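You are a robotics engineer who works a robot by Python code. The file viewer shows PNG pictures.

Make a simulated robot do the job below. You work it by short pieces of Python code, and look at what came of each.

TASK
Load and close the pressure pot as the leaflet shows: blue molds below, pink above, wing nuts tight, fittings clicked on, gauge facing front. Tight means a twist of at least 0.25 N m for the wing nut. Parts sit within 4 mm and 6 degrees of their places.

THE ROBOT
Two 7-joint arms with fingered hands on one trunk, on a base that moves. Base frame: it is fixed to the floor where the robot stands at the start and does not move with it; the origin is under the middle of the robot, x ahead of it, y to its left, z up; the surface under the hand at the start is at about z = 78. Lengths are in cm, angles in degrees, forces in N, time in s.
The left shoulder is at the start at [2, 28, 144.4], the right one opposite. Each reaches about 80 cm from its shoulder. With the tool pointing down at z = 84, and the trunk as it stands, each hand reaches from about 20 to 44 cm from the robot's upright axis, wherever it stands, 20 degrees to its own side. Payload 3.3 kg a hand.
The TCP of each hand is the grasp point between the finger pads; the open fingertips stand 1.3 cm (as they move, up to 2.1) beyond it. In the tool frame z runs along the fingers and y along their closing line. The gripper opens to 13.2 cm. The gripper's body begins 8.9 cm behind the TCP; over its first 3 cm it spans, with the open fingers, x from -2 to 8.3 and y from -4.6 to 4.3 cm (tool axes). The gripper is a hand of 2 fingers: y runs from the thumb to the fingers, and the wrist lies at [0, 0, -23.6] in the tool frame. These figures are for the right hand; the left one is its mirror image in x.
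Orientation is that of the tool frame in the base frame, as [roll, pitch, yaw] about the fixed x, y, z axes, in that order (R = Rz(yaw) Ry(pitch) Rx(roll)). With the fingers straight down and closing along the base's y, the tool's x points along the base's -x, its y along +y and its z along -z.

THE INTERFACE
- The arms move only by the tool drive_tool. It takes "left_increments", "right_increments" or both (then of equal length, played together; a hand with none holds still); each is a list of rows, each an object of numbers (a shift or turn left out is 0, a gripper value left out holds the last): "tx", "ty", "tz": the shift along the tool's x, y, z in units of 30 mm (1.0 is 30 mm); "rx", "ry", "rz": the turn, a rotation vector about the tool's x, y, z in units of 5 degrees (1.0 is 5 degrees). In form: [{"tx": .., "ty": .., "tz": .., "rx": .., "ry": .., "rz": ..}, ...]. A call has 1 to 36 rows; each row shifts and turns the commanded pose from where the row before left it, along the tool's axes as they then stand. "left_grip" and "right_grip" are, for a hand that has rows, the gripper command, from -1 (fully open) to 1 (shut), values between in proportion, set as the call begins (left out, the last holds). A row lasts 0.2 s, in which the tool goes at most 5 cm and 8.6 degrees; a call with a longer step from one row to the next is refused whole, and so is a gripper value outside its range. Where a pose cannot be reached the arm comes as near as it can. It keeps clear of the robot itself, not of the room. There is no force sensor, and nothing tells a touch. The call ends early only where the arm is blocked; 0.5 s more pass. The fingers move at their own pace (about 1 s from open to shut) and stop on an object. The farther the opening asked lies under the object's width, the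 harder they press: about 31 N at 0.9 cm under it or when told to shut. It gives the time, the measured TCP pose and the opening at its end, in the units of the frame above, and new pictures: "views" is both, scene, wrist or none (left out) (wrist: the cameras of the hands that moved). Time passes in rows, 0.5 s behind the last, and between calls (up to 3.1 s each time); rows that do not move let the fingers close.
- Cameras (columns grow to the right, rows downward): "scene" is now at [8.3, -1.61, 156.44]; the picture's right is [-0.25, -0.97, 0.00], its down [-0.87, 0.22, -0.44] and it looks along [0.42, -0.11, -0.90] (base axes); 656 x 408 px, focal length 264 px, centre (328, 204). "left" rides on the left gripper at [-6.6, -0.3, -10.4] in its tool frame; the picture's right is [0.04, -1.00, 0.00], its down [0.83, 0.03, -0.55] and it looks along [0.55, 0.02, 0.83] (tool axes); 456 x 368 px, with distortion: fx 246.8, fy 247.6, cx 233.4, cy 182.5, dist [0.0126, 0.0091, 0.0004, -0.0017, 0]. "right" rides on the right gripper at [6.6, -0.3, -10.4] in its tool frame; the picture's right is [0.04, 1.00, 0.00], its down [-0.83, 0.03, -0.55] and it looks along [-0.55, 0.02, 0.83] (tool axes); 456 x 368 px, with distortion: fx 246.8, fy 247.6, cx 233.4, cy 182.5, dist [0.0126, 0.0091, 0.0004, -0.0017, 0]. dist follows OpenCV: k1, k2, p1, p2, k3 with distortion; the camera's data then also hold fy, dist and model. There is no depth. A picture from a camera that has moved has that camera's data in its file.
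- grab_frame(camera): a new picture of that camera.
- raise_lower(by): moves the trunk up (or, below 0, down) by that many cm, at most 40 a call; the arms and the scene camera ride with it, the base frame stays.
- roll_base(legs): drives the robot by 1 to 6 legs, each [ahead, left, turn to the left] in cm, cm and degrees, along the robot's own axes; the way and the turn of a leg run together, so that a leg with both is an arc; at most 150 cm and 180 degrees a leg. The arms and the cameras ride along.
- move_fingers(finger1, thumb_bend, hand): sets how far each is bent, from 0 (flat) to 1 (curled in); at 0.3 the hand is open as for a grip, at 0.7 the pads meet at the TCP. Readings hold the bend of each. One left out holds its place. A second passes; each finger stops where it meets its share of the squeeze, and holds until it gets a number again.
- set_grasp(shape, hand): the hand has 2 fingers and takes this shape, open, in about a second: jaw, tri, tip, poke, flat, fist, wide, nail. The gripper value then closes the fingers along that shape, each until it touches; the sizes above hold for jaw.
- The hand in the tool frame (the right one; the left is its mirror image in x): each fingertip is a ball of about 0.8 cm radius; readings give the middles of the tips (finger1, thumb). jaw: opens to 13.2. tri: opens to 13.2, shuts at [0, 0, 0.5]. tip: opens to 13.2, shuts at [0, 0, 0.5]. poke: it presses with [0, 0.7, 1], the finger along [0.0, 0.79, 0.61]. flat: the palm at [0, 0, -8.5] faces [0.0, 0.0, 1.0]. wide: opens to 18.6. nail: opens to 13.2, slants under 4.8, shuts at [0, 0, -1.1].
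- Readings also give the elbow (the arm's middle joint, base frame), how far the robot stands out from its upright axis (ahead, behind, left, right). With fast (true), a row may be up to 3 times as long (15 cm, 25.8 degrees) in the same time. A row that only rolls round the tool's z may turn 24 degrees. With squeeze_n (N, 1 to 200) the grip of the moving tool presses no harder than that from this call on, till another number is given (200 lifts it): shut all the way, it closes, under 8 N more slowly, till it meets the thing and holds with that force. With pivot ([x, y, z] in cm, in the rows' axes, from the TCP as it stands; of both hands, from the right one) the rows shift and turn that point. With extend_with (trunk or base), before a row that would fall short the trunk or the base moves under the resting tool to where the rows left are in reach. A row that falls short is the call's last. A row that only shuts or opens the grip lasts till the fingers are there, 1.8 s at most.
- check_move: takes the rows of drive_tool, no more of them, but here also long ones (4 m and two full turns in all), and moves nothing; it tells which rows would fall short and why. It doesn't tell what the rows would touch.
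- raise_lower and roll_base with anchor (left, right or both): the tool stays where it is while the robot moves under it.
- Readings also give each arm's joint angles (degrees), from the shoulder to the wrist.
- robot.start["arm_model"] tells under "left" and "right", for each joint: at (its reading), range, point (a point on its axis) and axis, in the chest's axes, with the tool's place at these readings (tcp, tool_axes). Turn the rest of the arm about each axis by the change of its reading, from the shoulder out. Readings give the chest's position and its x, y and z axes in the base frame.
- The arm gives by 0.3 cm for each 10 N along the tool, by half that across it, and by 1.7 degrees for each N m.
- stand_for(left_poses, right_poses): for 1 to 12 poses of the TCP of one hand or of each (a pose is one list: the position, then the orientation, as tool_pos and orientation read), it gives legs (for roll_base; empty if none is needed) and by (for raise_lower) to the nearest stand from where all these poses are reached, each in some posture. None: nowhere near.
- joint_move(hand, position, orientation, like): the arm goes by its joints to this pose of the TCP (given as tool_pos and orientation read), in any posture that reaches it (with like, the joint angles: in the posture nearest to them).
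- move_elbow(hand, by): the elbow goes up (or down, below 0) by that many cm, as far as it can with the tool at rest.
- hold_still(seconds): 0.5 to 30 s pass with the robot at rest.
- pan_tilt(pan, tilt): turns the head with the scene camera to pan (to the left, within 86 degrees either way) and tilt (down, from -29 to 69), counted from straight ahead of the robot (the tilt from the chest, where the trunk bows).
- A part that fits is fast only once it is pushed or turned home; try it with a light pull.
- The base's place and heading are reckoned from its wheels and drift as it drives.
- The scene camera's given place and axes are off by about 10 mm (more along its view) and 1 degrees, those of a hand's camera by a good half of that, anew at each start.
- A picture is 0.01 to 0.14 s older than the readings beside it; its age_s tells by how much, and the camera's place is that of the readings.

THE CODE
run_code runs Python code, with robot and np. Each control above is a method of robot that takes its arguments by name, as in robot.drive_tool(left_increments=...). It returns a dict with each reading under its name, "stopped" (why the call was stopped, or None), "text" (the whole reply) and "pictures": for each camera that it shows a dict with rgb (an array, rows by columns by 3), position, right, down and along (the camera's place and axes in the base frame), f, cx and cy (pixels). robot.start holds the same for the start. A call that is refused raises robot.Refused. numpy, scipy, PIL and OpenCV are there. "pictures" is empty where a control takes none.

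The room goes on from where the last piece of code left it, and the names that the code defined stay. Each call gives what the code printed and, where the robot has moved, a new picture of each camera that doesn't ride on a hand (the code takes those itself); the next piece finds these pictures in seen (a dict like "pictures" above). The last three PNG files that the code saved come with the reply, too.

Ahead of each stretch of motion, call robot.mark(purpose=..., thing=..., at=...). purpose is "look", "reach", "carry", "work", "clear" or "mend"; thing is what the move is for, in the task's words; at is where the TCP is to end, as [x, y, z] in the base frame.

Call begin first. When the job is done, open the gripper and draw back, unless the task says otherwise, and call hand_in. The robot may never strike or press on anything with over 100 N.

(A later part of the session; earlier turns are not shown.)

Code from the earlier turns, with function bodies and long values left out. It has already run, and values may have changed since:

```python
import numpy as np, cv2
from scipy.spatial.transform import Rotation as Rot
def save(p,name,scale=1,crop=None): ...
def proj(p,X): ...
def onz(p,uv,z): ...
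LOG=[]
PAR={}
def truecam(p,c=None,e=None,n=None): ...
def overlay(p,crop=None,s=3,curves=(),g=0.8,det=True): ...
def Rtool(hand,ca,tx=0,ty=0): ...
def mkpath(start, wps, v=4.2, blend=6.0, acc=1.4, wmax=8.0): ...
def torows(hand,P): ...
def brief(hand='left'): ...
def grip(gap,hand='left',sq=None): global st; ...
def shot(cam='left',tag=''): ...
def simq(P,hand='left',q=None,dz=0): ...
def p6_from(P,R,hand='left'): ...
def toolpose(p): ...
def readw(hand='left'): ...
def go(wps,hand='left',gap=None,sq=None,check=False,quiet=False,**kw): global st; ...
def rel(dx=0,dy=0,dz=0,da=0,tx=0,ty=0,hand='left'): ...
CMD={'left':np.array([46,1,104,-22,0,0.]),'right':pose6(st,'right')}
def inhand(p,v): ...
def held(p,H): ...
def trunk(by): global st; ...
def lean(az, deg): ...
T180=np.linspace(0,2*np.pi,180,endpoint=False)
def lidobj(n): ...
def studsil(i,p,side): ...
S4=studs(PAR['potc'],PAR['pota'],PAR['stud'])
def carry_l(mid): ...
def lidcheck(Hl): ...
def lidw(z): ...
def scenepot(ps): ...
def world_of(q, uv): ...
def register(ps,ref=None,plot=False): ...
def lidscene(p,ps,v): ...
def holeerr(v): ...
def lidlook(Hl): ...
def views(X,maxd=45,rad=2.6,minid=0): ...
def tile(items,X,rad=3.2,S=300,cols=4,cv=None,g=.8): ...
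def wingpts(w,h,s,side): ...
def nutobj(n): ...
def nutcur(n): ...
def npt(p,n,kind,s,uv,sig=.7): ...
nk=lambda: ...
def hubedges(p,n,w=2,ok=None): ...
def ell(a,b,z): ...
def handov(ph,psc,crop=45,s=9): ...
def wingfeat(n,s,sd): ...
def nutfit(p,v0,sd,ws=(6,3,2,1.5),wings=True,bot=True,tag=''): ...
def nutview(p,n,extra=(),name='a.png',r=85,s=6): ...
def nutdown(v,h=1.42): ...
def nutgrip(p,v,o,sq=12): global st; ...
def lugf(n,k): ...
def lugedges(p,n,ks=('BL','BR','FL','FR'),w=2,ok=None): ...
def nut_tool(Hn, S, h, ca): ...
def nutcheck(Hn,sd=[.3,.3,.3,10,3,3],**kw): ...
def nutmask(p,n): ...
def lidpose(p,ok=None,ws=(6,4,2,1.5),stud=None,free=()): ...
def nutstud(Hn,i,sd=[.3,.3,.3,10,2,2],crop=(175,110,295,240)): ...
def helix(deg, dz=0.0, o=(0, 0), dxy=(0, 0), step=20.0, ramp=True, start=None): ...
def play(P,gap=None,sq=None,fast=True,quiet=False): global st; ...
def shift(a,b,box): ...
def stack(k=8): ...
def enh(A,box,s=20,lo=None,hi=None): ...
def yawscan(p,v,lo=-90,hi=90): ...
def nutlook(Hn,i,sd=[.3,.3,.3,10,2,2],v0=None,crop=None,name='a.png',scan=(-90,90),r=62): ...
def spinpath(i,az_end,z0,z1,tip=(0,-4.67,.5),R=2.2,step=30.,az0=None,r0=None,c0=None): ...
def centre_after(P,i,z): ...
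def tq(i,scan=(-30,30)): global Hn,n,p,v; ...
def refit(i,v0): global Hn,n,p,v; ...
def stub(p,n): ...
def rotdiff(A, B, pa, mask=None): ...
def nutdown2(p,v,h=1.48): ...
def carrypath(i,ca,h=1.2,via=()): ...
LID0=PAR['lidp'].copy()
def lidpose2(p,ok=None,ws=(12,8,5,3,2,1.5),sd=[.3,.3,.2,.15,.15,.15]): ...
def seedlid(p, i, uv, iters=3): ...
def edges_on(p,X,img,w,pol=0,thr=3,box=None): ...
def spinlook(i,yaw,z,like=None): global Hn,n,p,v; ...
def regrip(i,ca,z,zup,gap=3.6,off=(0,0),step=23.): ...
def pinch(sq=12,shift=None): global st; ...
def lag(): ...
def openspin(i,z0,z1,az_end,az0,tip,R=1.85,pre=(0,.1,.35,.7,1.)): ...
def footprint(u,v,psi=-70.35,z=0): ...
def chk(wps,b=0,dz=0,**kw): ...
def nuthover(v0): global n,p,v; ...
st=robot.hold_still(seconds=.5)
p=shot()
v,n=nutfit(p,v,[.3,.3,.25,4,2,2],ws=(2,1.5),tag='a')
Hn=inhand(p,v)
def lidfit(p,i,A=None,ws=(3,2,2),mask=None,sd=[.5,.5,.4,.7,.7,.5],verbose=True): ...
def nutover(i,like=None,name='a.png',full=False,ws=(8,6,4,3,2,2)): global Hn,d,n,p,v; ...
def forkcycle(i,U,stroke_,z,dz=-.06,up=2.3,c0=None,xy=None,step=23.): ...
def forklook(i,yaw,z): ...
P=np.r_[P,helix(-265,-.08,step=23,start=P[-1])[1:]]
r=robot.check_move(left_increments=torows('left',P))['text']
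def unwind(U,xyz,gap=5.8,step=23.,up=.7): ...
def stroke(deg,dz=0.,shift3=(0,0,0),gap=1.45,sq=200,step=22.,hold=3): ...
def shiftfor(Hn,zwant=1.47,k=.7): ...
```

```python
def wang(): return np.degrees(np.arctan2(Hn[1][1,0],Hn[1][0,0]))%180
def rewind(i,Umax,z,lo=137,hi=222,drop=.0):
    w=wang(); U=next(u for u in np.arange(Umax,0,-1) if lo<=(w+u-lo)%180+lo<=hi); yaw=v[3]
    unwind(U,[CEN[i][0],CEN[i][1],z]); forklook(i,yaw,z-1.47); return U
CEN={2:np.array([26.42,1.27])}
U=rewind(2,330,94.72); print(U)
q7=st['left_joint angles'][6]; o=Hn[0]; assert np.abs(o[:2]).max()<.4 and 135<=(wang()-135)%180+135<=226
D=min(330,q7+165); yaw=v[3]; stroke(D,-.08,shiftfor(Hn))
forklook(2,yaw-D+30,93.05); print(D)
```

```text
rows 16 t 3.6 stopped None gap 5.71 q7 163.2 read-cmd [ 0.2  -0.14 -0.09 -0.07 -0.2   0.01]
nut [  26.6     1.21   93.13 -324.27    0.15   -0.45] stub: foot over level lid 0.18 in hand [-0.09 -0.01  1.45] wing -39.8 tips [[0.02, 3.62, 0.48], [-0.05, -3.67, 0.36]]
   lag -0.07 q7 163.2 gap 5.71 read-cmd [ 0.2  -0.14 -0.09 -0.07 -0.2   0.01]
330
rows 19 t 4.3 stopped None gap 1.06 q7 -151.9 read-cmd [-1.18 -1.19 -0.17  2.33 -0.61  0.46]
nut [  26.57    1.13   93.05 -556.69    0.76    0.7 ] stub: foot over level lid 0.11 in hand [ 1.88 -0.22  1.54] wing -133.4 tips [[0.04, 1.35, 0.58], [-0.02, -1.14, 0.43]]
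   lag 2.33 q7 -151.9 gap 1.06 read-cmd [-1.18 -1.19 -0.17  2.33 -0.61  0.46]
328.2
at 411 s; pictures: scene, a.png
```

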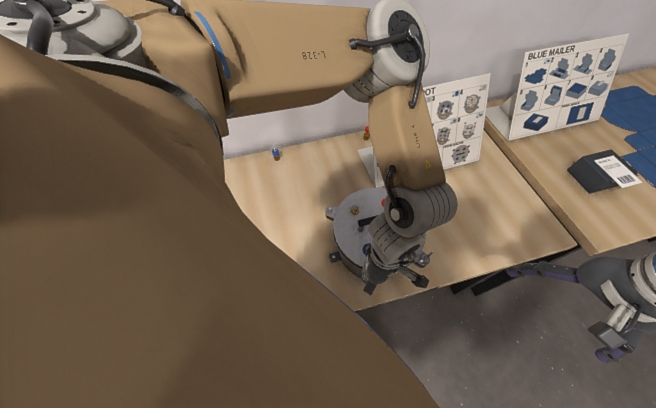

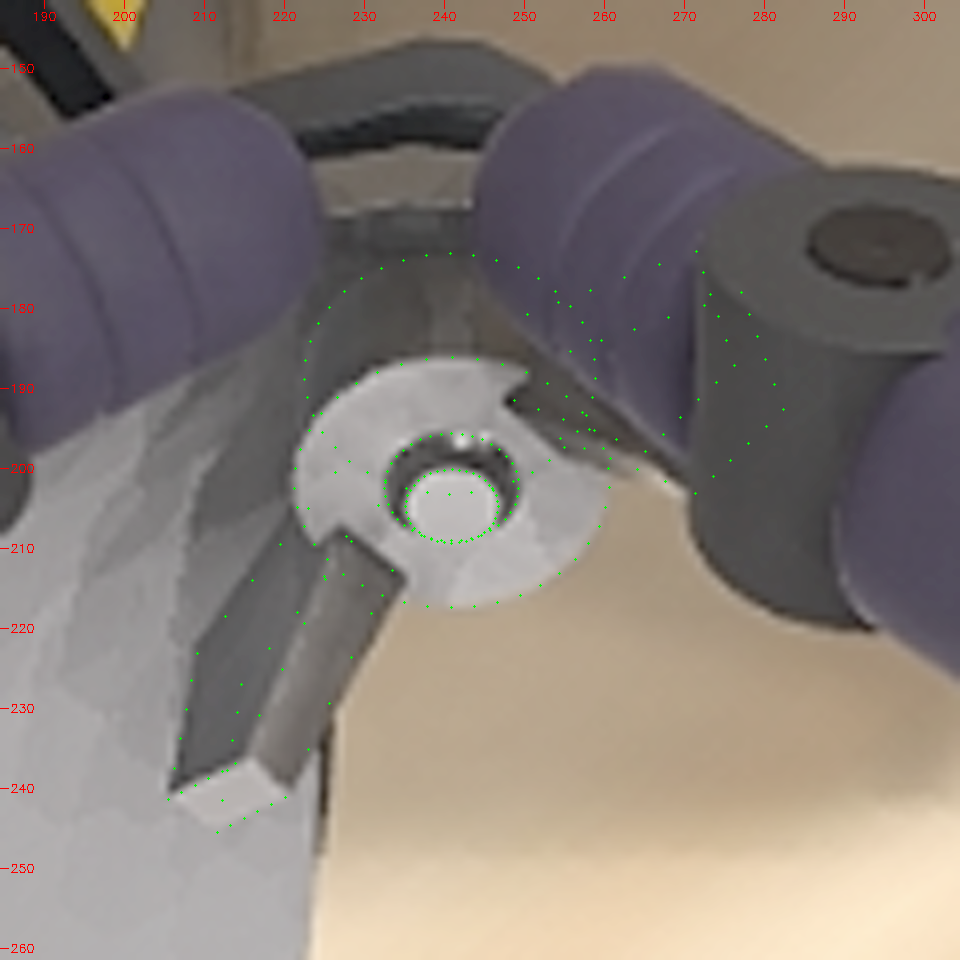

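```python
print(st['text'][:1150]); e_=readw()-CMD['left']; e_[3]=lag(); print(e_)
robot.mark(purpose='mend',thing='wing nut',at=[25.4,0.0,99.0])
c=CMD['left'].copy(); a=c+np.r_[e_[:2]*1.05,0.1,3,0,0]
P=np.array([c,c+(a-c)*.7,a,a+[0,0,.2,0,0,0],a+[0,0,1.2,0,0,0],a+[0,0,3,0,0,0],a+[0,0,4,0,0,0]])
play(P,gap=3.6,fast=False)
print(st['chest position'],st['robot x, y, heading'])
forklook(2,-556.7,93.05)
save(overlay(p,(0,0,456,368),2,curves=[f(T180) for f in lidobj('lidp').values()],g=.8,det=False),'b.png')
```

```text
time_s: 410.7
left_tool_pos: [25.22, 0.23, 94.49]
left_orientation: [179.7, 0.7, 30.1]
left_finger_gap: 1.06
left_shape: wide
left_bend: [0.67, 0.67]
left_fingertips: [[0.04, 1.35, 0.58], [-0.02, -1.14, 0.43]]
left_joint angles: [80.0, 4.7, -130.7, 104.4, -50.5, -20.3, -151.9]
left_elbow: [41.3, -2.06, 137.86]
right_tool_pos: [5.24, -16.87, 112.57]
right_orientation: [179.9, -0.1, 98.4]
right_finger_gap: 13.21
right_shape: jaw
right_bend: [0.3, 0.3]
right_fingertips: [[0.01, 7.39, 0.44], [0.0, -7.4, 0.51]]
right_joint angles: [92.5, 4.3, -96.4, 80.9, -84.4, 3.1, 76.6]
right_elbow: [-13.69, -10.77, 145.53]
left joints allow a turn about the tool's z of: [20.0, -340.0]
trunk travel left (down, up): [-72.7, 3.4]
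robot x, y, heading: [8.79, 24.2, -81.8]
stands out: [44.2, 30.4, 34.2, 34.9]
chest position: [8.49, 23.03, 144.46]
chest axes: [[0.1432, -0.9897, -0.0068], [0.9897, 0.1432, 0.0052], [-0.0042, -0.0075, 1.0]]
head pan, tilt: [55.0, 59.9]
[-1.18 -1.19 -0.17  2.33 -0.61  0.46]
rows 6 t 1.7 stopped None gap 3.75 q7 -146.0 read-cmd [ 0.19  0.13 -0.21  0.03 -0.17 -0.1 ]
[9.2, 23.61, 144.38] [8.82, 24.22, -81.7]
nut [  26.61    1.18   93.17 -557.53    0.14    1.57] stub: foot over level lid 0.21 in hand [ 1.64 -0.43  5.49] wing -131.7 tips [[0.04, 2.63, 0.57], [-0.03, -2.68, 0.42]]
   lag 0.03 q7 -146.0 gap 3.75 read-cmd [ 0.19  0.13 -0.21  0.03 -0.17 -0.1 ]
at 412 s; pictures: scene, a.png, b.png
```

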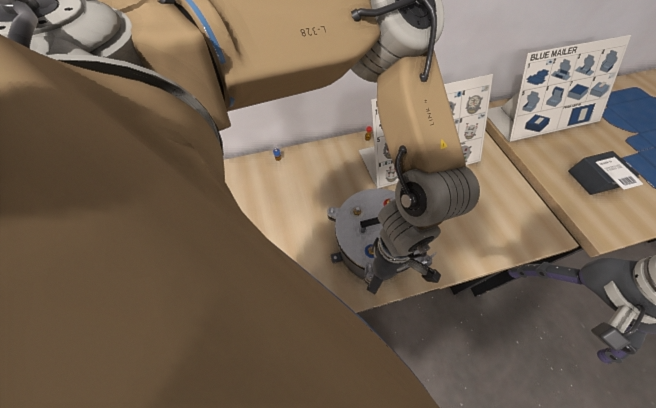

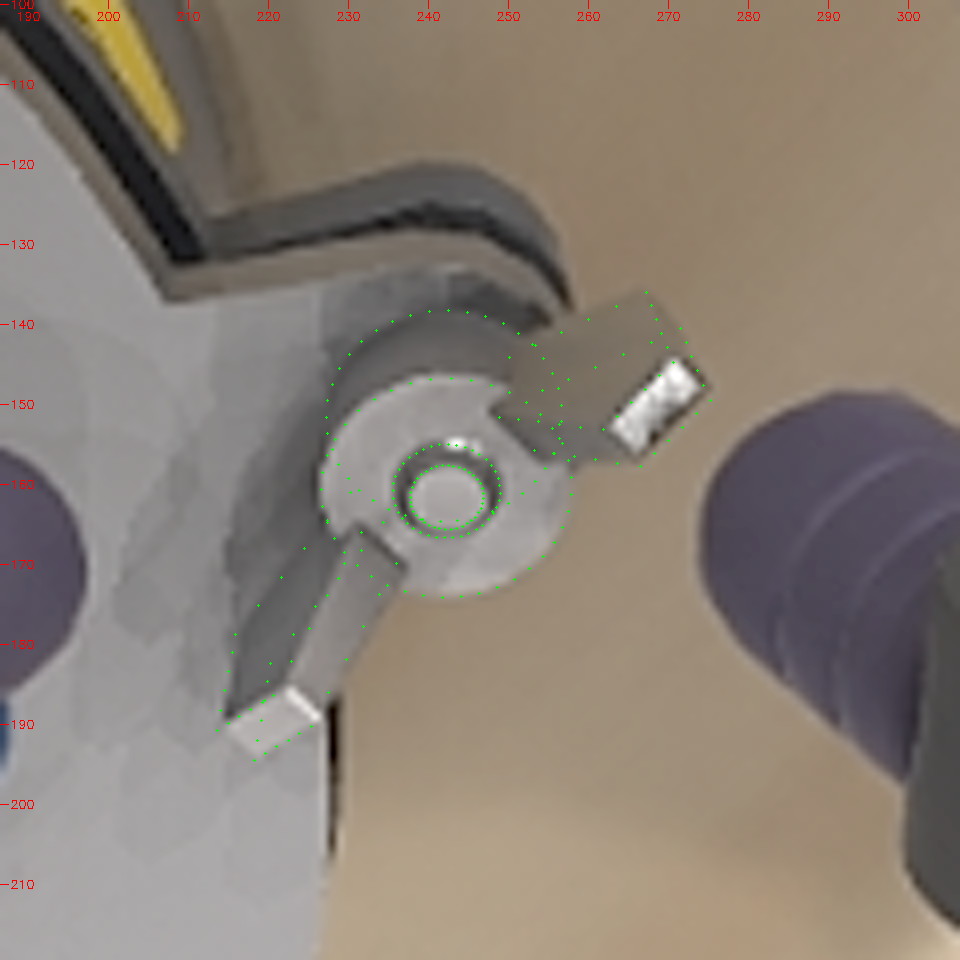

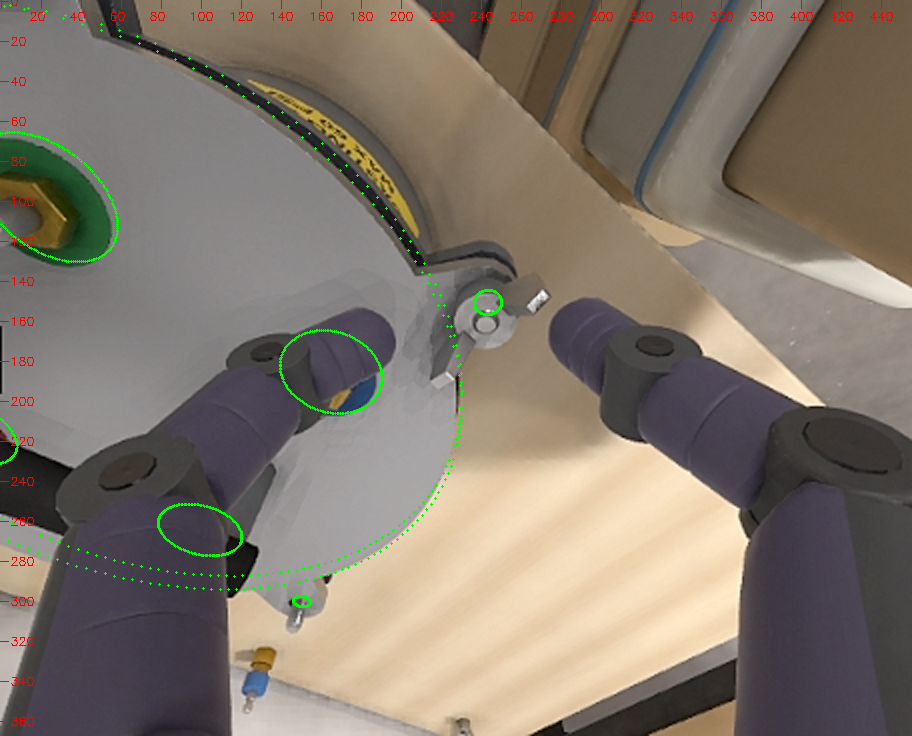

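```python
PAR['lidp']=LID0.copy()
lidfit(p,2,A=stack(4),mask=nutmask(p,n),ws=(5,4,3,2,2)); print(p6_from(*toolpose(p)),readw())
n3=PAR['n3']; it=views(n3[:3]+[0,0,1],maxd=70); print([(q['id'] if isinstance(q,dict) else q) for q in it][:20] if it else it)
tile(it[:8],n3[:3]+[0,0,1],rad=3.5,S=300,cols=4)
```

```text
lidfit [110, 38, 14, 0] [ 0.28 -0.14  0.03 -0.1   0.08 -0.11] med 0.020986565158727172
[  25.2     0.17   98.55 -149.35   -0.31    0.11] [  25.32    0.22   98.55 -149.17   -0.17   -0.1 ]
[(np.float64(15.304750201388359), 39, array([435.71, 149.03])), (np.float64(15.339380285553984), 38, array([436.31, 148.67])), (np.float64(19.120386573676846), 72, array([408.28, 246.96])), (np.float64(19.291893683001017), 37, array([385.86, 108.12]))]
Traceback (most recent call last):
  File "code257", line 4, in <module>
    tile(it[:8],n3[:3]+[0,0,1],rad=3.5,S=300,cols=4)
    ~~~~^^^^^^^^^^^^^^^^^^^^^^^^^^^^^^^^^^^^^^^^^^^^
  File "code177", line 18, in tile
    pp=LOG[pid]; q=truecam(pp); uv=proj(q,X); r=int(rad*q['f']/((X-q['position'])@q['along']))+2
       ~~~^^^^^
TypeError: list indices must be integers or slices, not tuple
at 412 s; pictures: none, as the robot has not moved
```

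```python
ims=[]
for pid in (39,72,37):
    q=LOG[pid]; w=n3.copy(); w[2]=78.0
    w,nn=nutfit(q,w,[.5,.5,.1,10,.01,.01],ws=(6,4,2),wings=False,tag='z'); y=yawscan(q,w); w[3]=y[0]; PAR[nn]=w; print(pid,w,y[1:])
    u=proj(truecam(q),w[:3]+[0,0,1]); I=overlay(q,(u[0]-50,u[1]-50,min(456,u[0]+50),u[1]+50),5,curves=nutcur(nn),g=.8,det=False); save(I,'abc'[len(ims)]+'.png'); ims.append(I)
for ca in (120,160,200):
    R=Rtool('left',ca); rpy=Rot.from_matrix(R).as_euler('xyz',degrees=True); r=robot.stand_for(left_poses=[[90.18,33.71,79.5,*map(float,rpy)]]); print(ca,r['text'][:200])
```

```text
39 [90.25 33.77 77.98 36.8  -0.   -0.  ] (np.float64(1.9119600058331014), (np.float64(1.5529998624137473), np.float64(60.80105701828512)))
Traceback (most recent call last):
  File "code258", line 4, in <module>
    w,nn=nutfit(q,w,[.5,.5,.1,10,.01,.01],ws=(6,4,2),wings=False,tag='z'); y=yawscan(q,w); w[3]=y[0]; PAR[nn]=w; print(pid,w,y[1:])
         ~~~~~~^^^^^^^^^^^^^^^^^^^^^^^^^^^^^^^^^^^^^^^^^^^^^^^^^^^^^^^^^^
  File "code182", line 19, in nutfit
    solve(3,free=[n],keys=ks())
    ~~~~~^^^^^^^^^^^^^^^^^^^^^^
ValueError: zero-size array to reduction operation maximum which has no identity
at 412 s; pictures: a.png
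```

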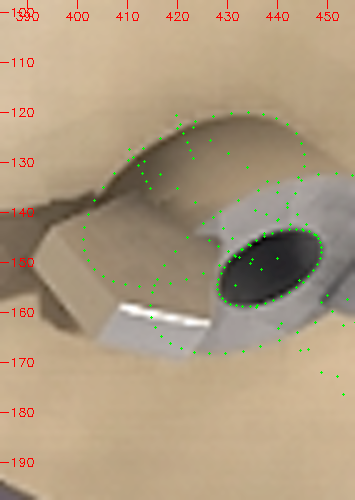

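```python
for k,pid in enumerate((37,39,72)):
    q=LOG[pid]; u=proj(truecam(q),np.r_[90.25,33.77,79]); save(overlay(q,(u[0]-60,u[1]-50,min(456,u[0]+60),u[1]+50),6,curves=[],g=.8,det=False),'abc'[k]+'.png'); print(pid,np.round(p6_from(*toolpose(q)),1))
for ca in (120,160,200):
    R=Rtool('left',ca); rpy=Rot.from_matrix(R).as_euler('xyz',degrees=True); r=robot.stand_for(left_poses=[[90.18,33.71,79.5,*map(float,rpy)]]); print(ca,r['text'][:200])
```

```text
37 [  88.2   24.2   85.5 -191.8   -1.5   -5.5]
39 [  88.4   24.4   80.2 -191.9   -1.2   -5.9]
72 [  79.8   40.    80.  -269.9   -0.    -0.2]
120 legs: None
by: None
160 legs: None
by: None
200 legs: None
by: None
at 412 s; pictures: scene, a.png, b.png, c.png
```

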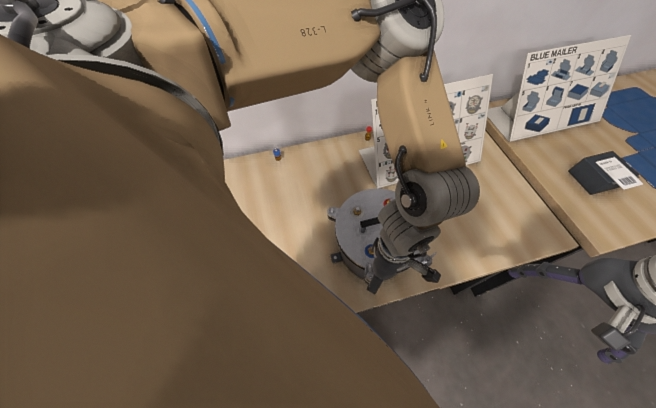

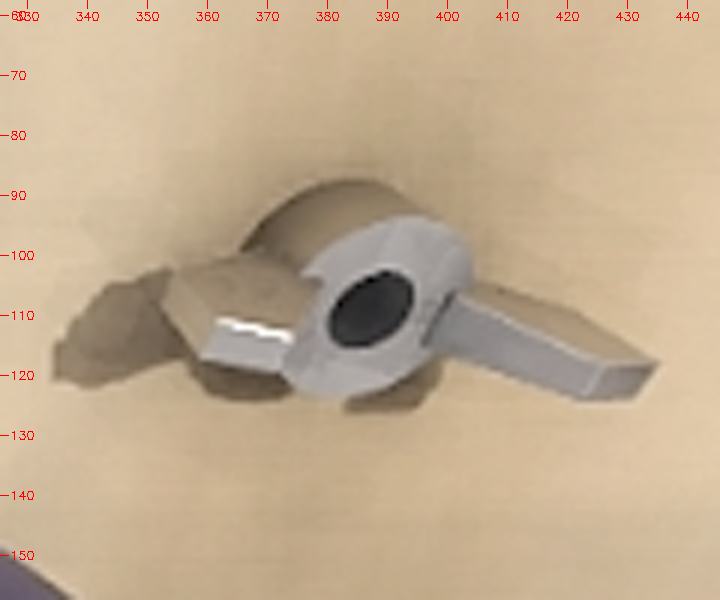

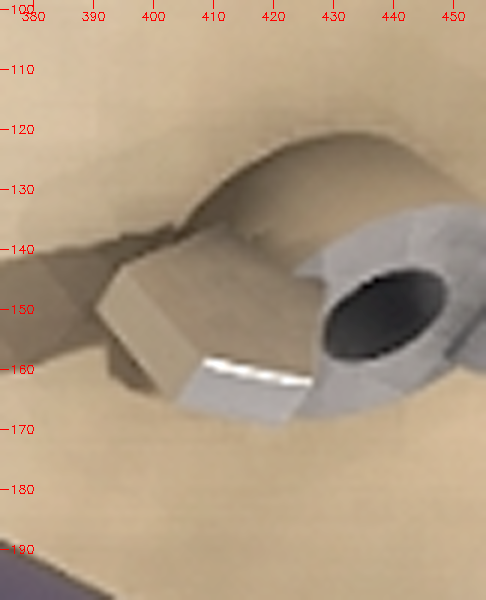

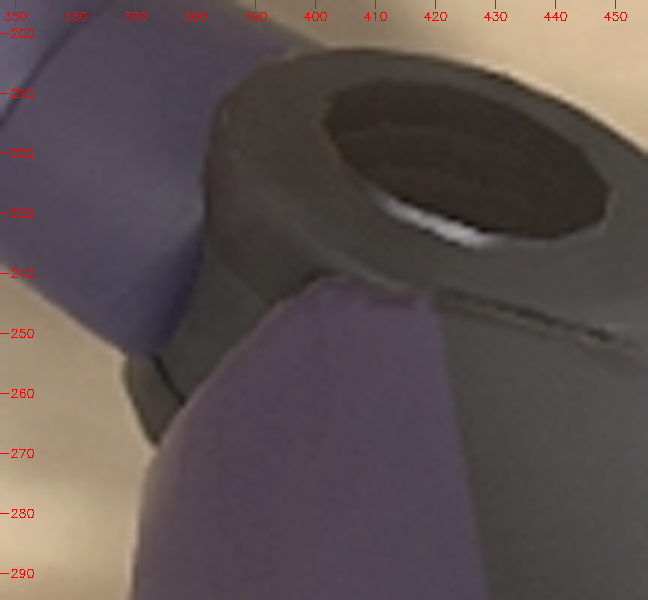

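```python
q=truecam(LOG[37]); a=onz(q,(367,114.5),78+2.5); b=onz(q,(428,120.8),78+2.5); yaw3=np.degrees(np.arctan2(*(b-a)[1::-1])); print(a,b,yaw3,np.linalg.norm(b-a),(a+b)/2)
PAR['n3']=np.r_[90.25,33.77,78.0,yaw3,0,0]; n3=PAR['n3'].copy()
print(lean(0,10),lean(90,10), Rtool('left',200,*lean(200,13))[:,2])
def leanpose(X,ca,deg,az=None):
    # TCP pose whose wrist is displaced toward azimuth az (default: the camera's side)
    az=ca if az is None else az; t=np.array(lean(az,deg)); z=Rtool('left',ca,*t)[:,2]
    if (-z[:2])@[np.cos(np.radians(az)),np.sin(np.radians(az))]<0: t=-t
    return np.r_[X,ca,t]
ca3=yaw3+180-36
for dz in (-22,-25):
    T=leanpose(n3[:3]+[0,0,1.45],ca3,13); Hov=T+[0,0,4-dz,0,0,0]
    wps=[np.r_[30,0,101.5,-120,0,0],np.r_[48,-1,103,-20,0,0],np.r_[68,10,104,90,0,0],np.r_[84,27,Hov[2]+.5,190,*(T[4:]*.8)],Hov]
    P=mkpath(CMD['left'],wps,v=4.6,blend=8.,wmax=22); Pd=np.r_[P,[Hov-[0,0,2,0,0,0]],[Hov-[0,0,4,0,0,0]]]
    print(dz,len(P),robot.check_move(left_increments=torows('left',Pd))['text'].split('\n')[0]); Q=simq(Pd); print(np.round(Q[::3,:]),np.round(Q[-1]))
```

```text
[89.51 31.95 80.5 ] [90.86 35.51 80.5 ] 69.26478070690624 3.8045631330514142 [90.18 33.73 80.5 ]
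[np.float64(-0.0), np.float64(10.0)] [np.float64(-10.0), np.float64(6.123233995736766e-16)] [ 0.21  0.08 -0.97]
-22 21 every row is in reach
[[  25.    0.   99. -149.   86.    5. -127.  108.  -56.  -15. -147.    0.    0.   41.   -2.  141.]
 [  32.   -0.  102. -108.   90.   21. -125.  117.  -59.  -16. -114.    0.    0.   49.   -0.  143.]
 [  45.   -0.  103.  -36.   92.   48. -124.  117.  -60.  -13.  -70.    0.    0.   60.    8.  144.]
 [  58.    4.  103.   33.   94.   74. -124.  112.  -62.  -10.  -29.    0.    0.   66.   20.  144.]
 [  69.   12.  104.   99.   97.   93. -121.   99.  -67.   -5.    6.    0.    0.   66.   29.  143.]
 [  79.   22.  105.  158.  100.  104. -118.   83.  -71.   -7.   39.    0.    0.   65.   35.  142.]
 [  88.   31.  106.  204.  104.  104. -125.   54.  -66.   -1.   58.    0.    0.   65.   35.  142.]
 [  90.   34.  103.  213.   91.   96. -144.   46.  -44.   21.   80.    0.    0.   66.   32.  142.]] [  90.   34.  101.  213.   72.   91. -144.   48.  -26.   27.   97.    0.    0.   66.   30.  142.]
-25 21 every row is in reach
[[  25.    0.   99. -149.   86.    5. -127.  108.  -56.  -15. -147.    0.    0.   41.   -2.  141.]
 [  32.   -0.  102. -108.   90.   21. -125.  118.  -59.  -16. -114.    0.    0.   49.   -0.  143.]
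 [  45.   -0.  103.  -36.   92.   48. -124.  117.  -60.  -13.  -69.    0.    0.   60.    8.  144.]
 [  58.    4.  103.   34.   94.   74. -124.  112.  -62.   -9.  -29.    0.    0.   66.   20.  144.]
 [  69.   12.  105.   99.   98.   94. -121.   99.  -68.   -5.    6.    0.    0.   66.   30.  143.]
 [  79.   22.  107.  158.  101.  106. -113.   84.  -77.   -9.   38.    0.    0.   65.   35.  142.]
 [  88.   31.  109.  204.  102.  106. -112.   54.  -74.   -7.   54.    0.    0.   65.   36.  142.]
 [  90.   34.  106.  213.  107.  101. -132.   40.  -64.    6.   60.    0.    0.   65.   33.  142.]] [  90.   34.  104.  213.  104.   98. -144.   43.  -54.   15.   70.    0.    0.   66.   32.  142.]
at 412 s; pictures: scene
```

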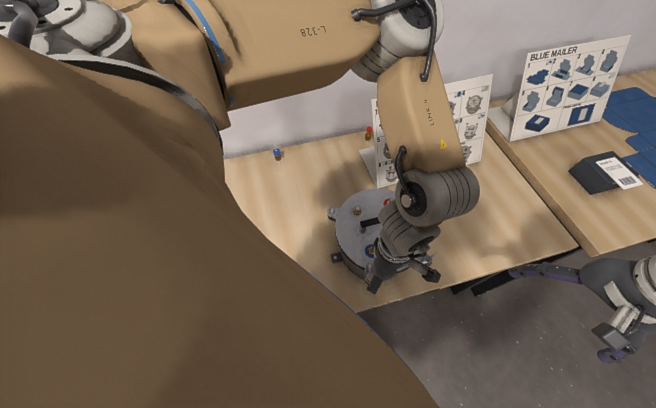

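```python
dz=-22; T=leanpose(n3[:3]+[0,0,1.45],ca3,12); Hov=T+[0,0,4-dz,0,0,0]
wps=[np.r_[30,0,101.5,-120,0,0],np.r_[48,-1,103,-20,0,0],np.r_[68,10,104,90,0,0],np.r_[84,27,Hov[2]+.5,190,*(T[4:]*.8)],Hov]
P=mkpath(CMD['left'],wps,v=4.6,blend=8.,wmax=22); r=robot.check_move(left_increments=torows('left',P))['text']; assert 'every row' in r; print(np.round(P[:5],1))
robot.mark(purpose='reach',thing='wing nut',at=[90.25,33.77,79.45])
play(P,gap=3.6,sq=200); print(st['left_joint angles']); assert st['stopped'] is None and np.abs(readw()-CMD['left'])[:3].max()<1
trunk(-22)
nuthover(n3); print(st['left_joint angles'])
save(overlay(p,(0,0,456,368),2,curves=[],g=.8,det=False),'b.png')
```

```text
[[  25.1    0.1   98.8 -149.2    0.     0. ]
 [  26.2    0.1   99.3 -142.9    0.     0. ]
 [  28.5    0.   100.5 -129.4    0.     0. ]
 [  32.1   -0.1  101.6 -108.5    0.     0. ]
 [  36.4   -0.4  102.   -84.4    0.     0. ]]
rows 20 t 4.5 stopped None gap 3.79 q7 66.1 read-cmd [ 0.54 -0.22 -0.23  0.17 -0.06  0.32]
[101.2, 97.9, -138.7, 39.6, -57.2, 16.3, 66.1]
t=420.6 left [ 90.64  33.74  83.36 213.28   6.47 -10.22] gap 3.79 tips [[0.04, 2.63, 0.57], [-0.03, -2.68, 0.42]] q [53.1, 97.7, -111.1, 50.9, -38.7, 24.8, 85.6] elbow [65.77, 31.54, 122.77] chest z 122.73 
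   trunk moved -21.489999999999995 chest [9.54, 23.57, 122.73] [[0.144, -0.9894, -0.0201], [0.9896, 0.1441, -0.0028], [0.0057, -0.0195, 0.9998]] read-cmd [ 0.34 -0.08 -0.09  0.04 -0.11 -0.19] right [5.6, -16.65, 90.68]
[90.1  34.21 77.99 70.44 -0.    0.  ] in hand [-1.16 -0.77  5.25] seen-cmd [ 0.31 -0.17 -0.08 -0.07 -0.2  -0.03]
[53.1, 97.7, -111.1, 50.9, -38.7, 24.8, 85.6]
at 421 s; pictures: scene, a.png, b.png
```

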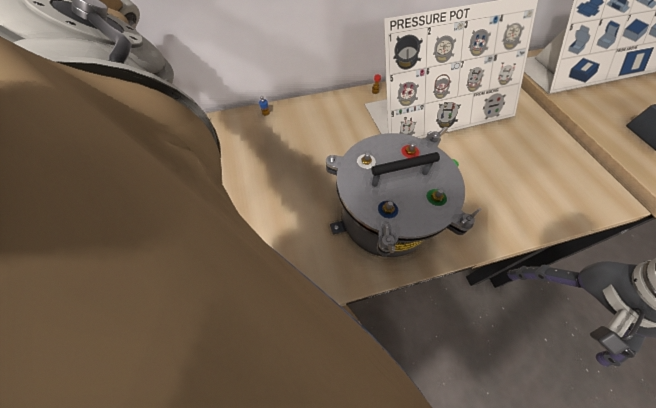

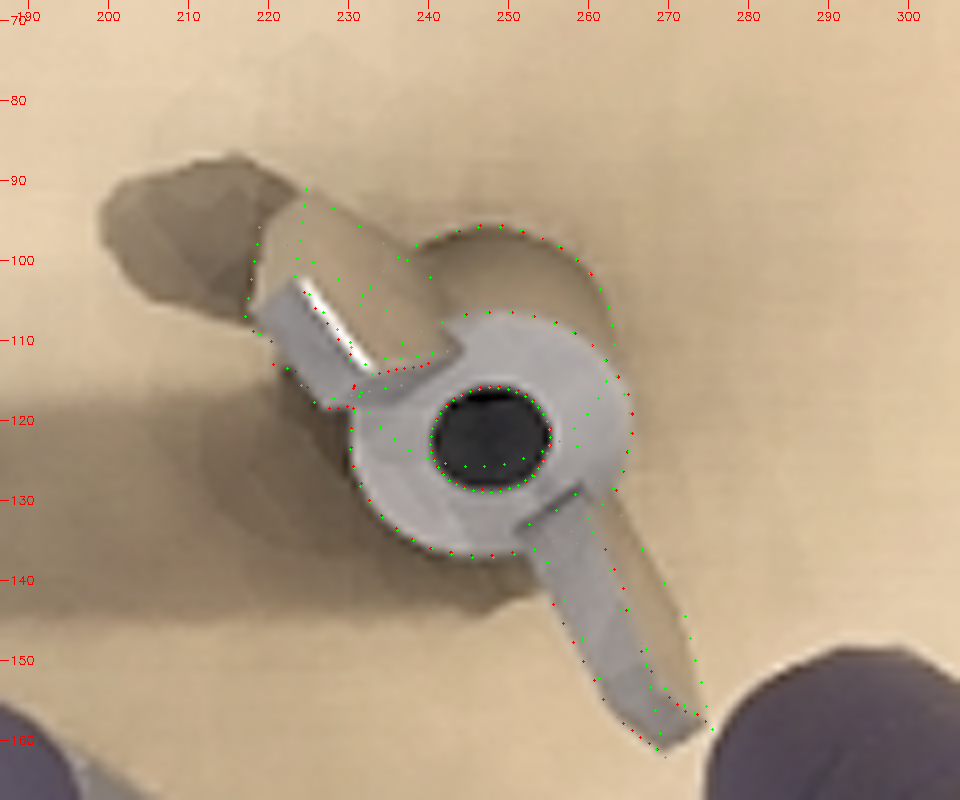

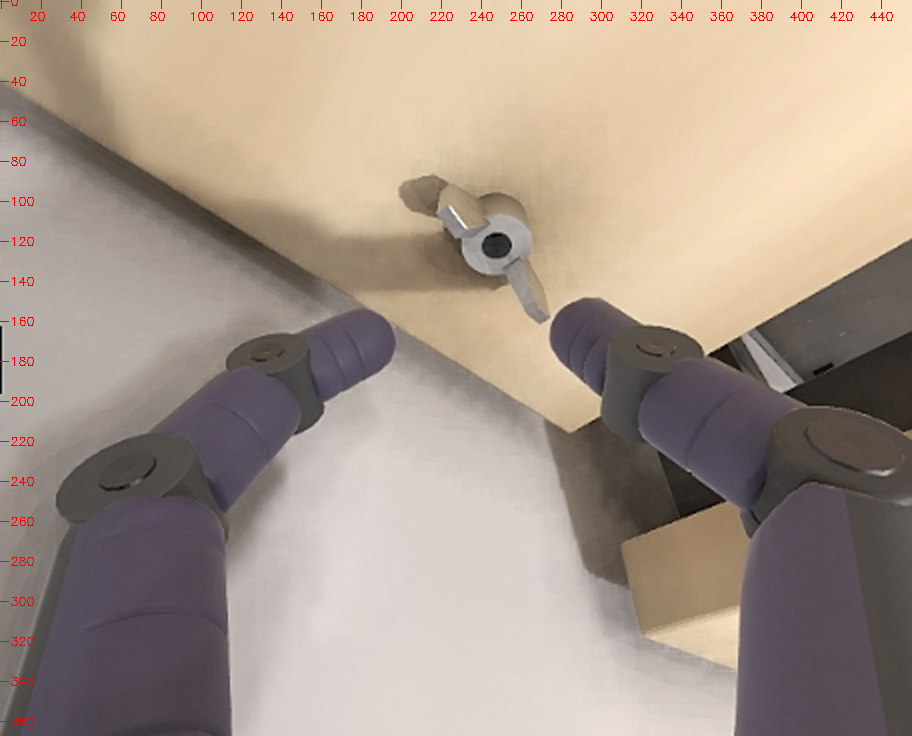

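```python
P_,R_=toolpose(p); tgt=v[:3]+[0,0,1.0]-.47*R_[:,2]; w=CMD['left'].copy(); w[:3]+=tgt-P_
go([(w+[0,0,1.2,0,0,0],1.5),(w,.6)],blend=.05)
p=shot(); v,n=nutfit(p,v,[1,1,.25,5,.01,.01]); P_,R_=toolpose(p); o=R_.T@(v[:3]+[0,0,1.0]-P_); print('nut',v,'hub point in hand',o,'(want 0,0.08,0.47)'); nutview(p,n,r=55,s=8)
```

```text
t=422.0 left [ 90.17  34.19  79.46 213.28   6.47 -10.22] gap 3.88 tips [[0.04, 2.63, 0.57], [-0.03, -2.68, 0.42]] q [50.5, 92.1, -126.5, 49.6, -19.7, 28.6, 101.0] elbow [65.88, 30.35, 120.61] chest z 122.72 
   rows 5 read-cmd [ 0.41 -0.18 -0.07  0.04 -0.11 -0.19]
nut [90.28 34.21 77.84 69.22 -0.    0.  ] hub point in hand [-0.07 -0.04  0.54] (want 0,0.08,0.47)
at 422 s; pictures: scene, a.png
```

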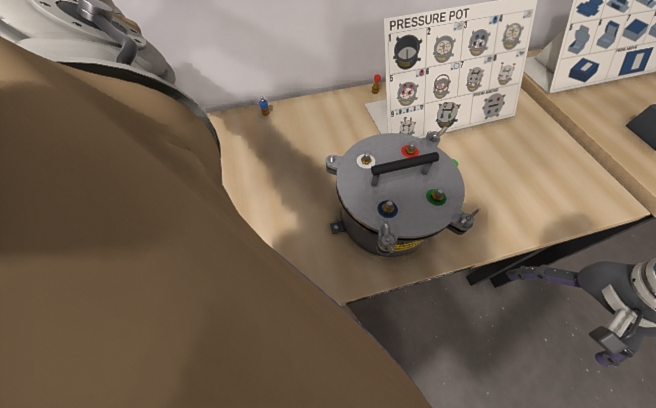

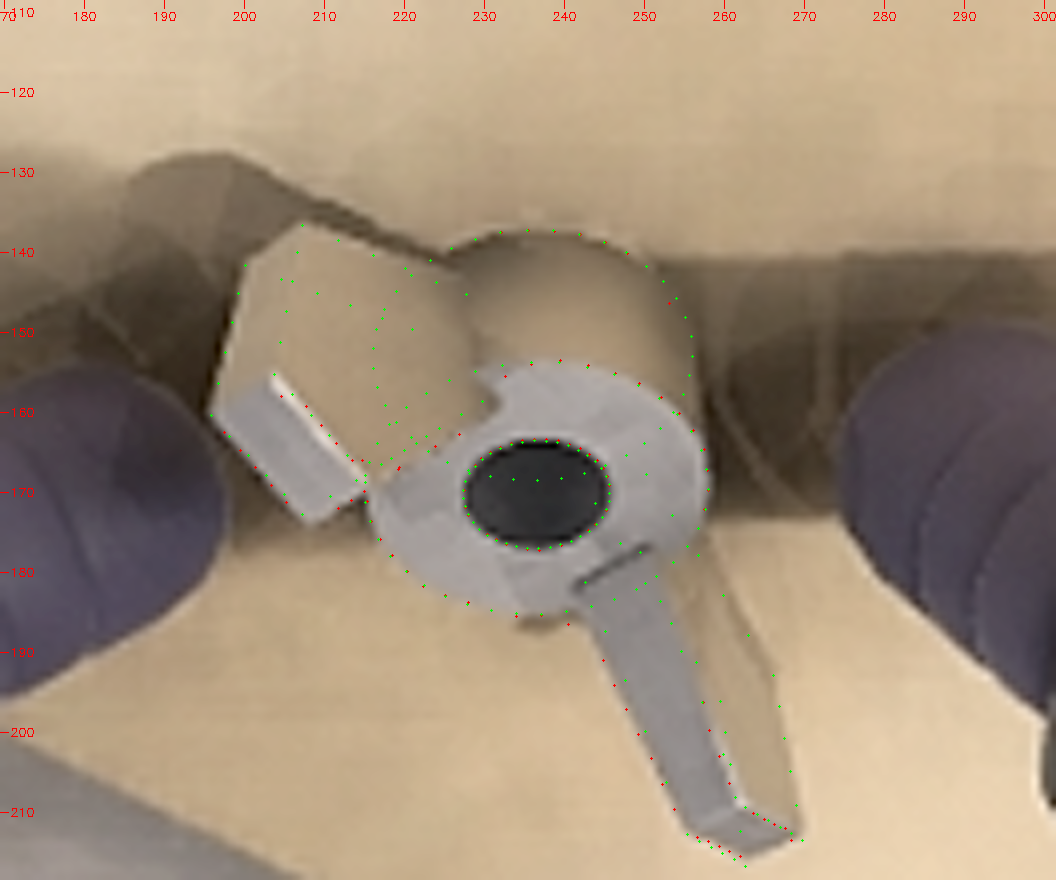

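```python
pinch(12,np.array([0,0,-.05]))
st=robot.hold_still(seconds=.5); brief()
def gripcheck(v0):
    global p,v,n,Hn
    p=shot(); v,n=nutfit(p,v0,[1,1,.25,8,3,3],ws=(6,3,2),wings=False); v[3]=yawscan(p,v,-25,25)[0]; v,n=nutfit(p,v,[.3,.3,.25,4,3,3],ws=(2,1.5),tag='a'); Hn=inhand(p,v); print('nut',v,'in hand',Hn[0],np.degrees(Hn[1][:2,2]),'gap',st['left_finger_gap']); nutview(p,n,r=55,s=8)
gripcheck(v)
o=Hn[0]+Hn[1][:,2]*1.0; print(o); assert abs(o[0])<.22 and 1.3<st['left_finger_gap']<1.9
robot.mark(purpose='carry',thing='wing nut',at=[float(S4[0][0]),float(S4[0][1]),94.9])
trunk(21)
p=shot(); gripcheck(held(p,Hn))
```

```text
pinch gap 2.3 422.9
t=423.4 left [ 90.29  34.47  79.36 213.3    6.59 -10.03] gap 2.24 tips [[0.03, 1.27, 0.31], [-0.07, -1.81, 0.26]] q [50.3, 91.8, -126.7, 49.3, -19.6, 28.8, 101.2] elbow [66.05, 30.01, 120.53] chest z 122.71 
nut [90.03 34.34 77.87 66.55  0.16  0.11] in hand [-0.42 -0.15  1.39] [11.99  0.12] gap 2.24
[-0.21 -0.14  0.42]
Traceback (most recent call last):
  File "code263", line 7, in <module>
    o=Hn[0]+Hn[1][:,2]*1.0; print(o); assert abs(o[0])<.22 and 1.3<st['left_finger_gap']<1.9
                                             ^^^^^^^^^^^^^^^^^^^^^^^^^^^^^^^^^^^^^^^^^^^^^^^
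AssertionError
at 423 s; pictures: scene, a.png
```

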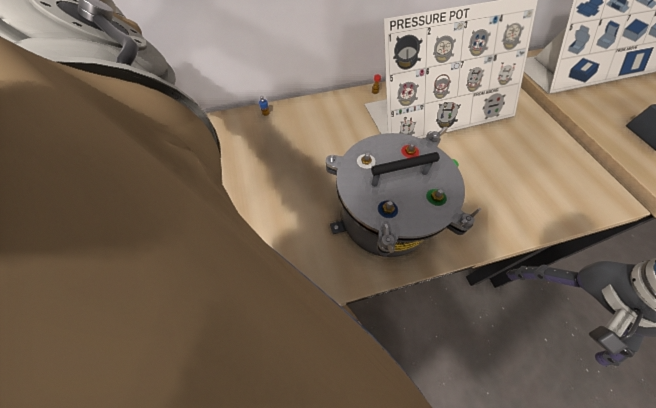

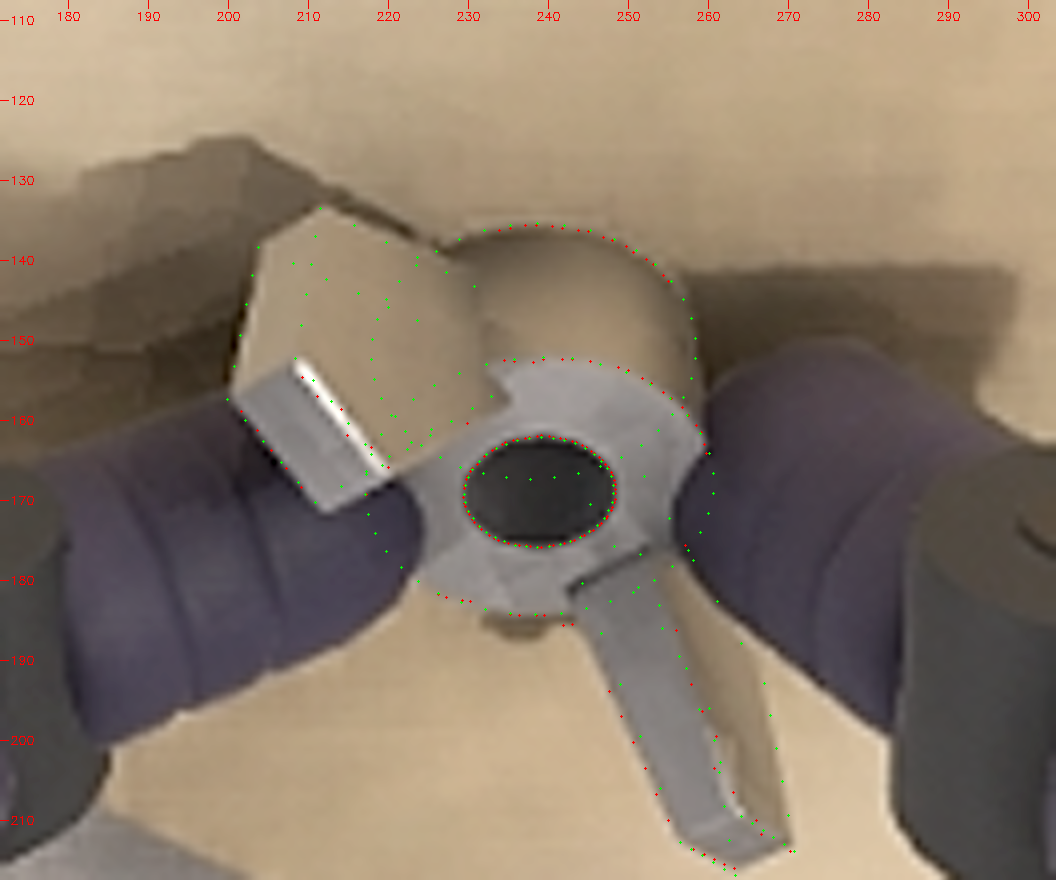

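```python
robot.mark(purpose='carry',thing='wing nut',at=[float(S4[0][0]),float(S4[0][1]),94.9])
H0=Hn; go([(rel(dz=1.2),.6)])
p=shot(); gripcheck(held(p,Hn)); o=Hn[0]+Hn[1][:,2]*1.0; print(o,st['left_fingertips'])
assert abs(o[0])<.27 and o[2]<.52
trunk(20)
p=shot(); gripcheck(held(p,Hn)); o=Hn[0]+Hn[1][:,2]*1.0; print(o,st['left_fingertips'])
```

```text
t=425.0 left [ 89.88  34.19  80.66 213.19   6.49 -10.1 ] gap 2.0 tips [[0.03, 1.27, 0.31], [0.04, -1.69, 0.4]] q [52.4, 95.2, -120.5, 52.2, -27.8, 26.0, 94.2] elbow [66.01, 31.02, 121.83] chest z 122.67 
   rows 2 read-cmd [ 0.12 -0.18 -0.02 -0.05 -0.1  -0.06]
nut [89.68 33.99 79.12 63.25 -0.13 -2.69] in hand [-0.54 -0.09  1.45] [ 9.63 -1.54] gap 2.0
[-0.37 -0.12  0.47] [[0.03, 1.27, 0.31], [0.04, -1.69, 0.4]]
Traceback (most recent call last):
  File "code264", line 4, in <module>
    assert abs(o[0])<.27 and o[2]<.52
           ^^^^^^^^^^^^^^^^^^^^^^^^^^
AssertionError
at 425 s; pictures: scene, a.png
```

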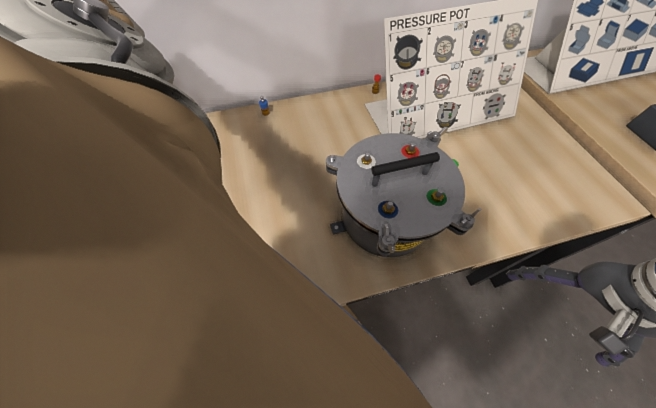

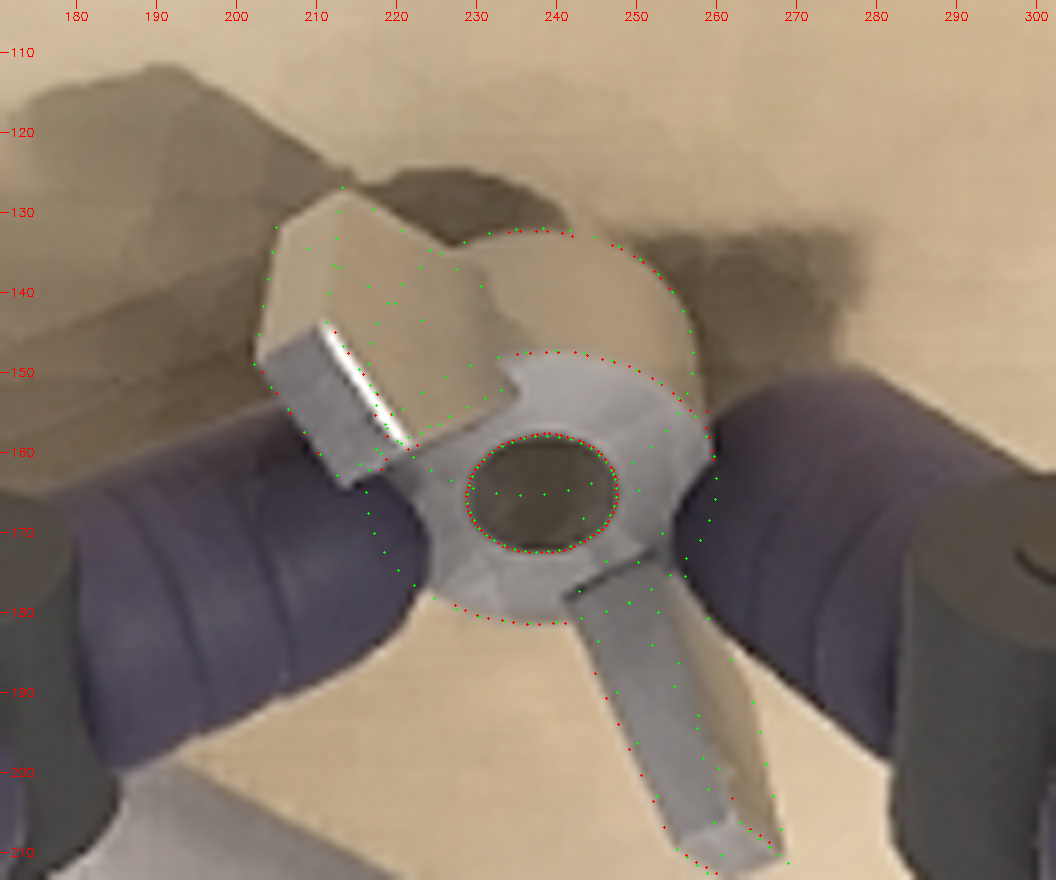

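```python
robot.mark(purpose='mend',thing='wing nut',at=[89.8,34.1,79.45])
q=shot(); u=proj(truecam(q),held(q,Hn)[:3]+[0,0,1]); save(overlay(q,(u[0]-60,u[1]-55,u[0]+60,u[1]+55),6,curves=[],g=.8,det=False),'b.png')
go([(rel(dz=-1.17),.6)],quiet=True)
grip(3.4,sq=200)
p=shot(); v0=held(p,Hn); v0[2]=77.9; v0[4:]=0
v,n=nutfit(p,v0,[1,1,.25,10,.01,.01],ws=(10,6,3,2),wings=False); v[3]=yawscan(p,v)[0]; v,n=nutfit(p,v,[1,1,.25,4,.01,.01],ws=(2,1.5,1.5),tag='a')
P_,R_=toolpose(p); o=R_.T@(v[:3]+[0,0,1.0]-P_); print('nut',v,'hub point in hand',o,st['left_fingertips']); nutview(p,n,r=55,s=8)
```

```text
rows 2 read-cmd [ 0.27 -0.19 -0.03 -0.04 -0.01 -0.01]
t=427.2 left [ 90.02  34.2   79.53 213.1    6.55 -10.05] gap 3.57 tips [[-0.05, 2.39, 0.43], [-0.02, -2.74, 0.49]] q [50.9, 92.6, -125.1, 50.4, -21.8, 27.8, 99.3] elbow [66.27, 30.23, 120.72] chest z 122.68 
nut [89.76 34.03 77.9  63.65 -0.    0.  ] hub point in hand [-0.33 -0.09  0.55] [[-0.05, 2.39, 0.43], [-0.02, -2.74, 0.49]]
at 427 s; pictures: scene, b.png, a.png
```

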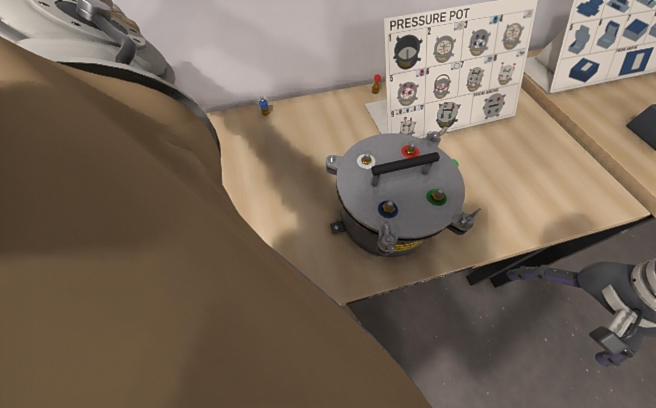

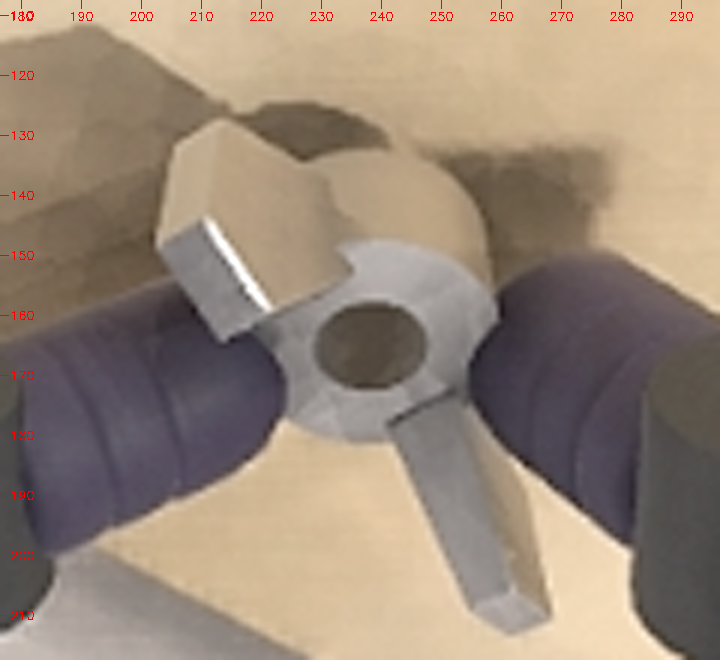

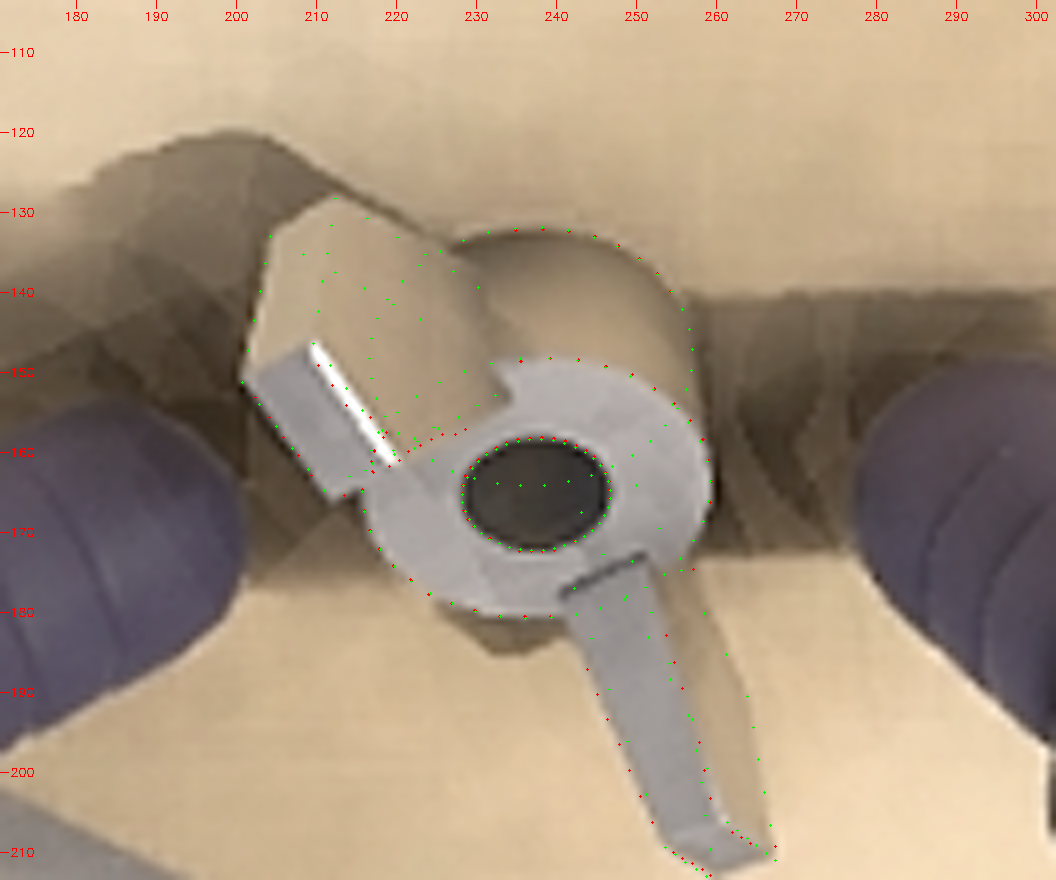

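```python
def hubpt():
    global p,v,n
    p=shot(); v,n=nutfit(p,v,[1,1,.2,5,.01,.01],ws=(8,4,2,1.5)); P_,R_=toolpose(p); o=R_.T@(v[:3]+[0,0,1.0]-P_); print('nut',v,'hub point in hand',o); return o
dd=R_@np.array([o[0]-.04,o[1]*.5,o[2]-.5]); go([(rel(dd[0],dd[1],0),.4)],quiet=True)
o=hubpt()
if -.03<o[0]<.15:
    pinch(9); st=robot.hold_still(seconds=.5); brief(); gripcheck(v); o=Hn[0]+Hn[1][:,2]*1.0; print(o)
else: nutview(p,n,r=55,s=8)
```

```text
rows 1 read-cmd [ 0.3  -0.09  0.06 -0.15 -0.06 -0.16]
nut [89.75 33.98 77.99 63.29 -0.    0.  ] hub point in hand [-0.06  0.02  0.58]
at 428 s; pictures: scene, a.png
```

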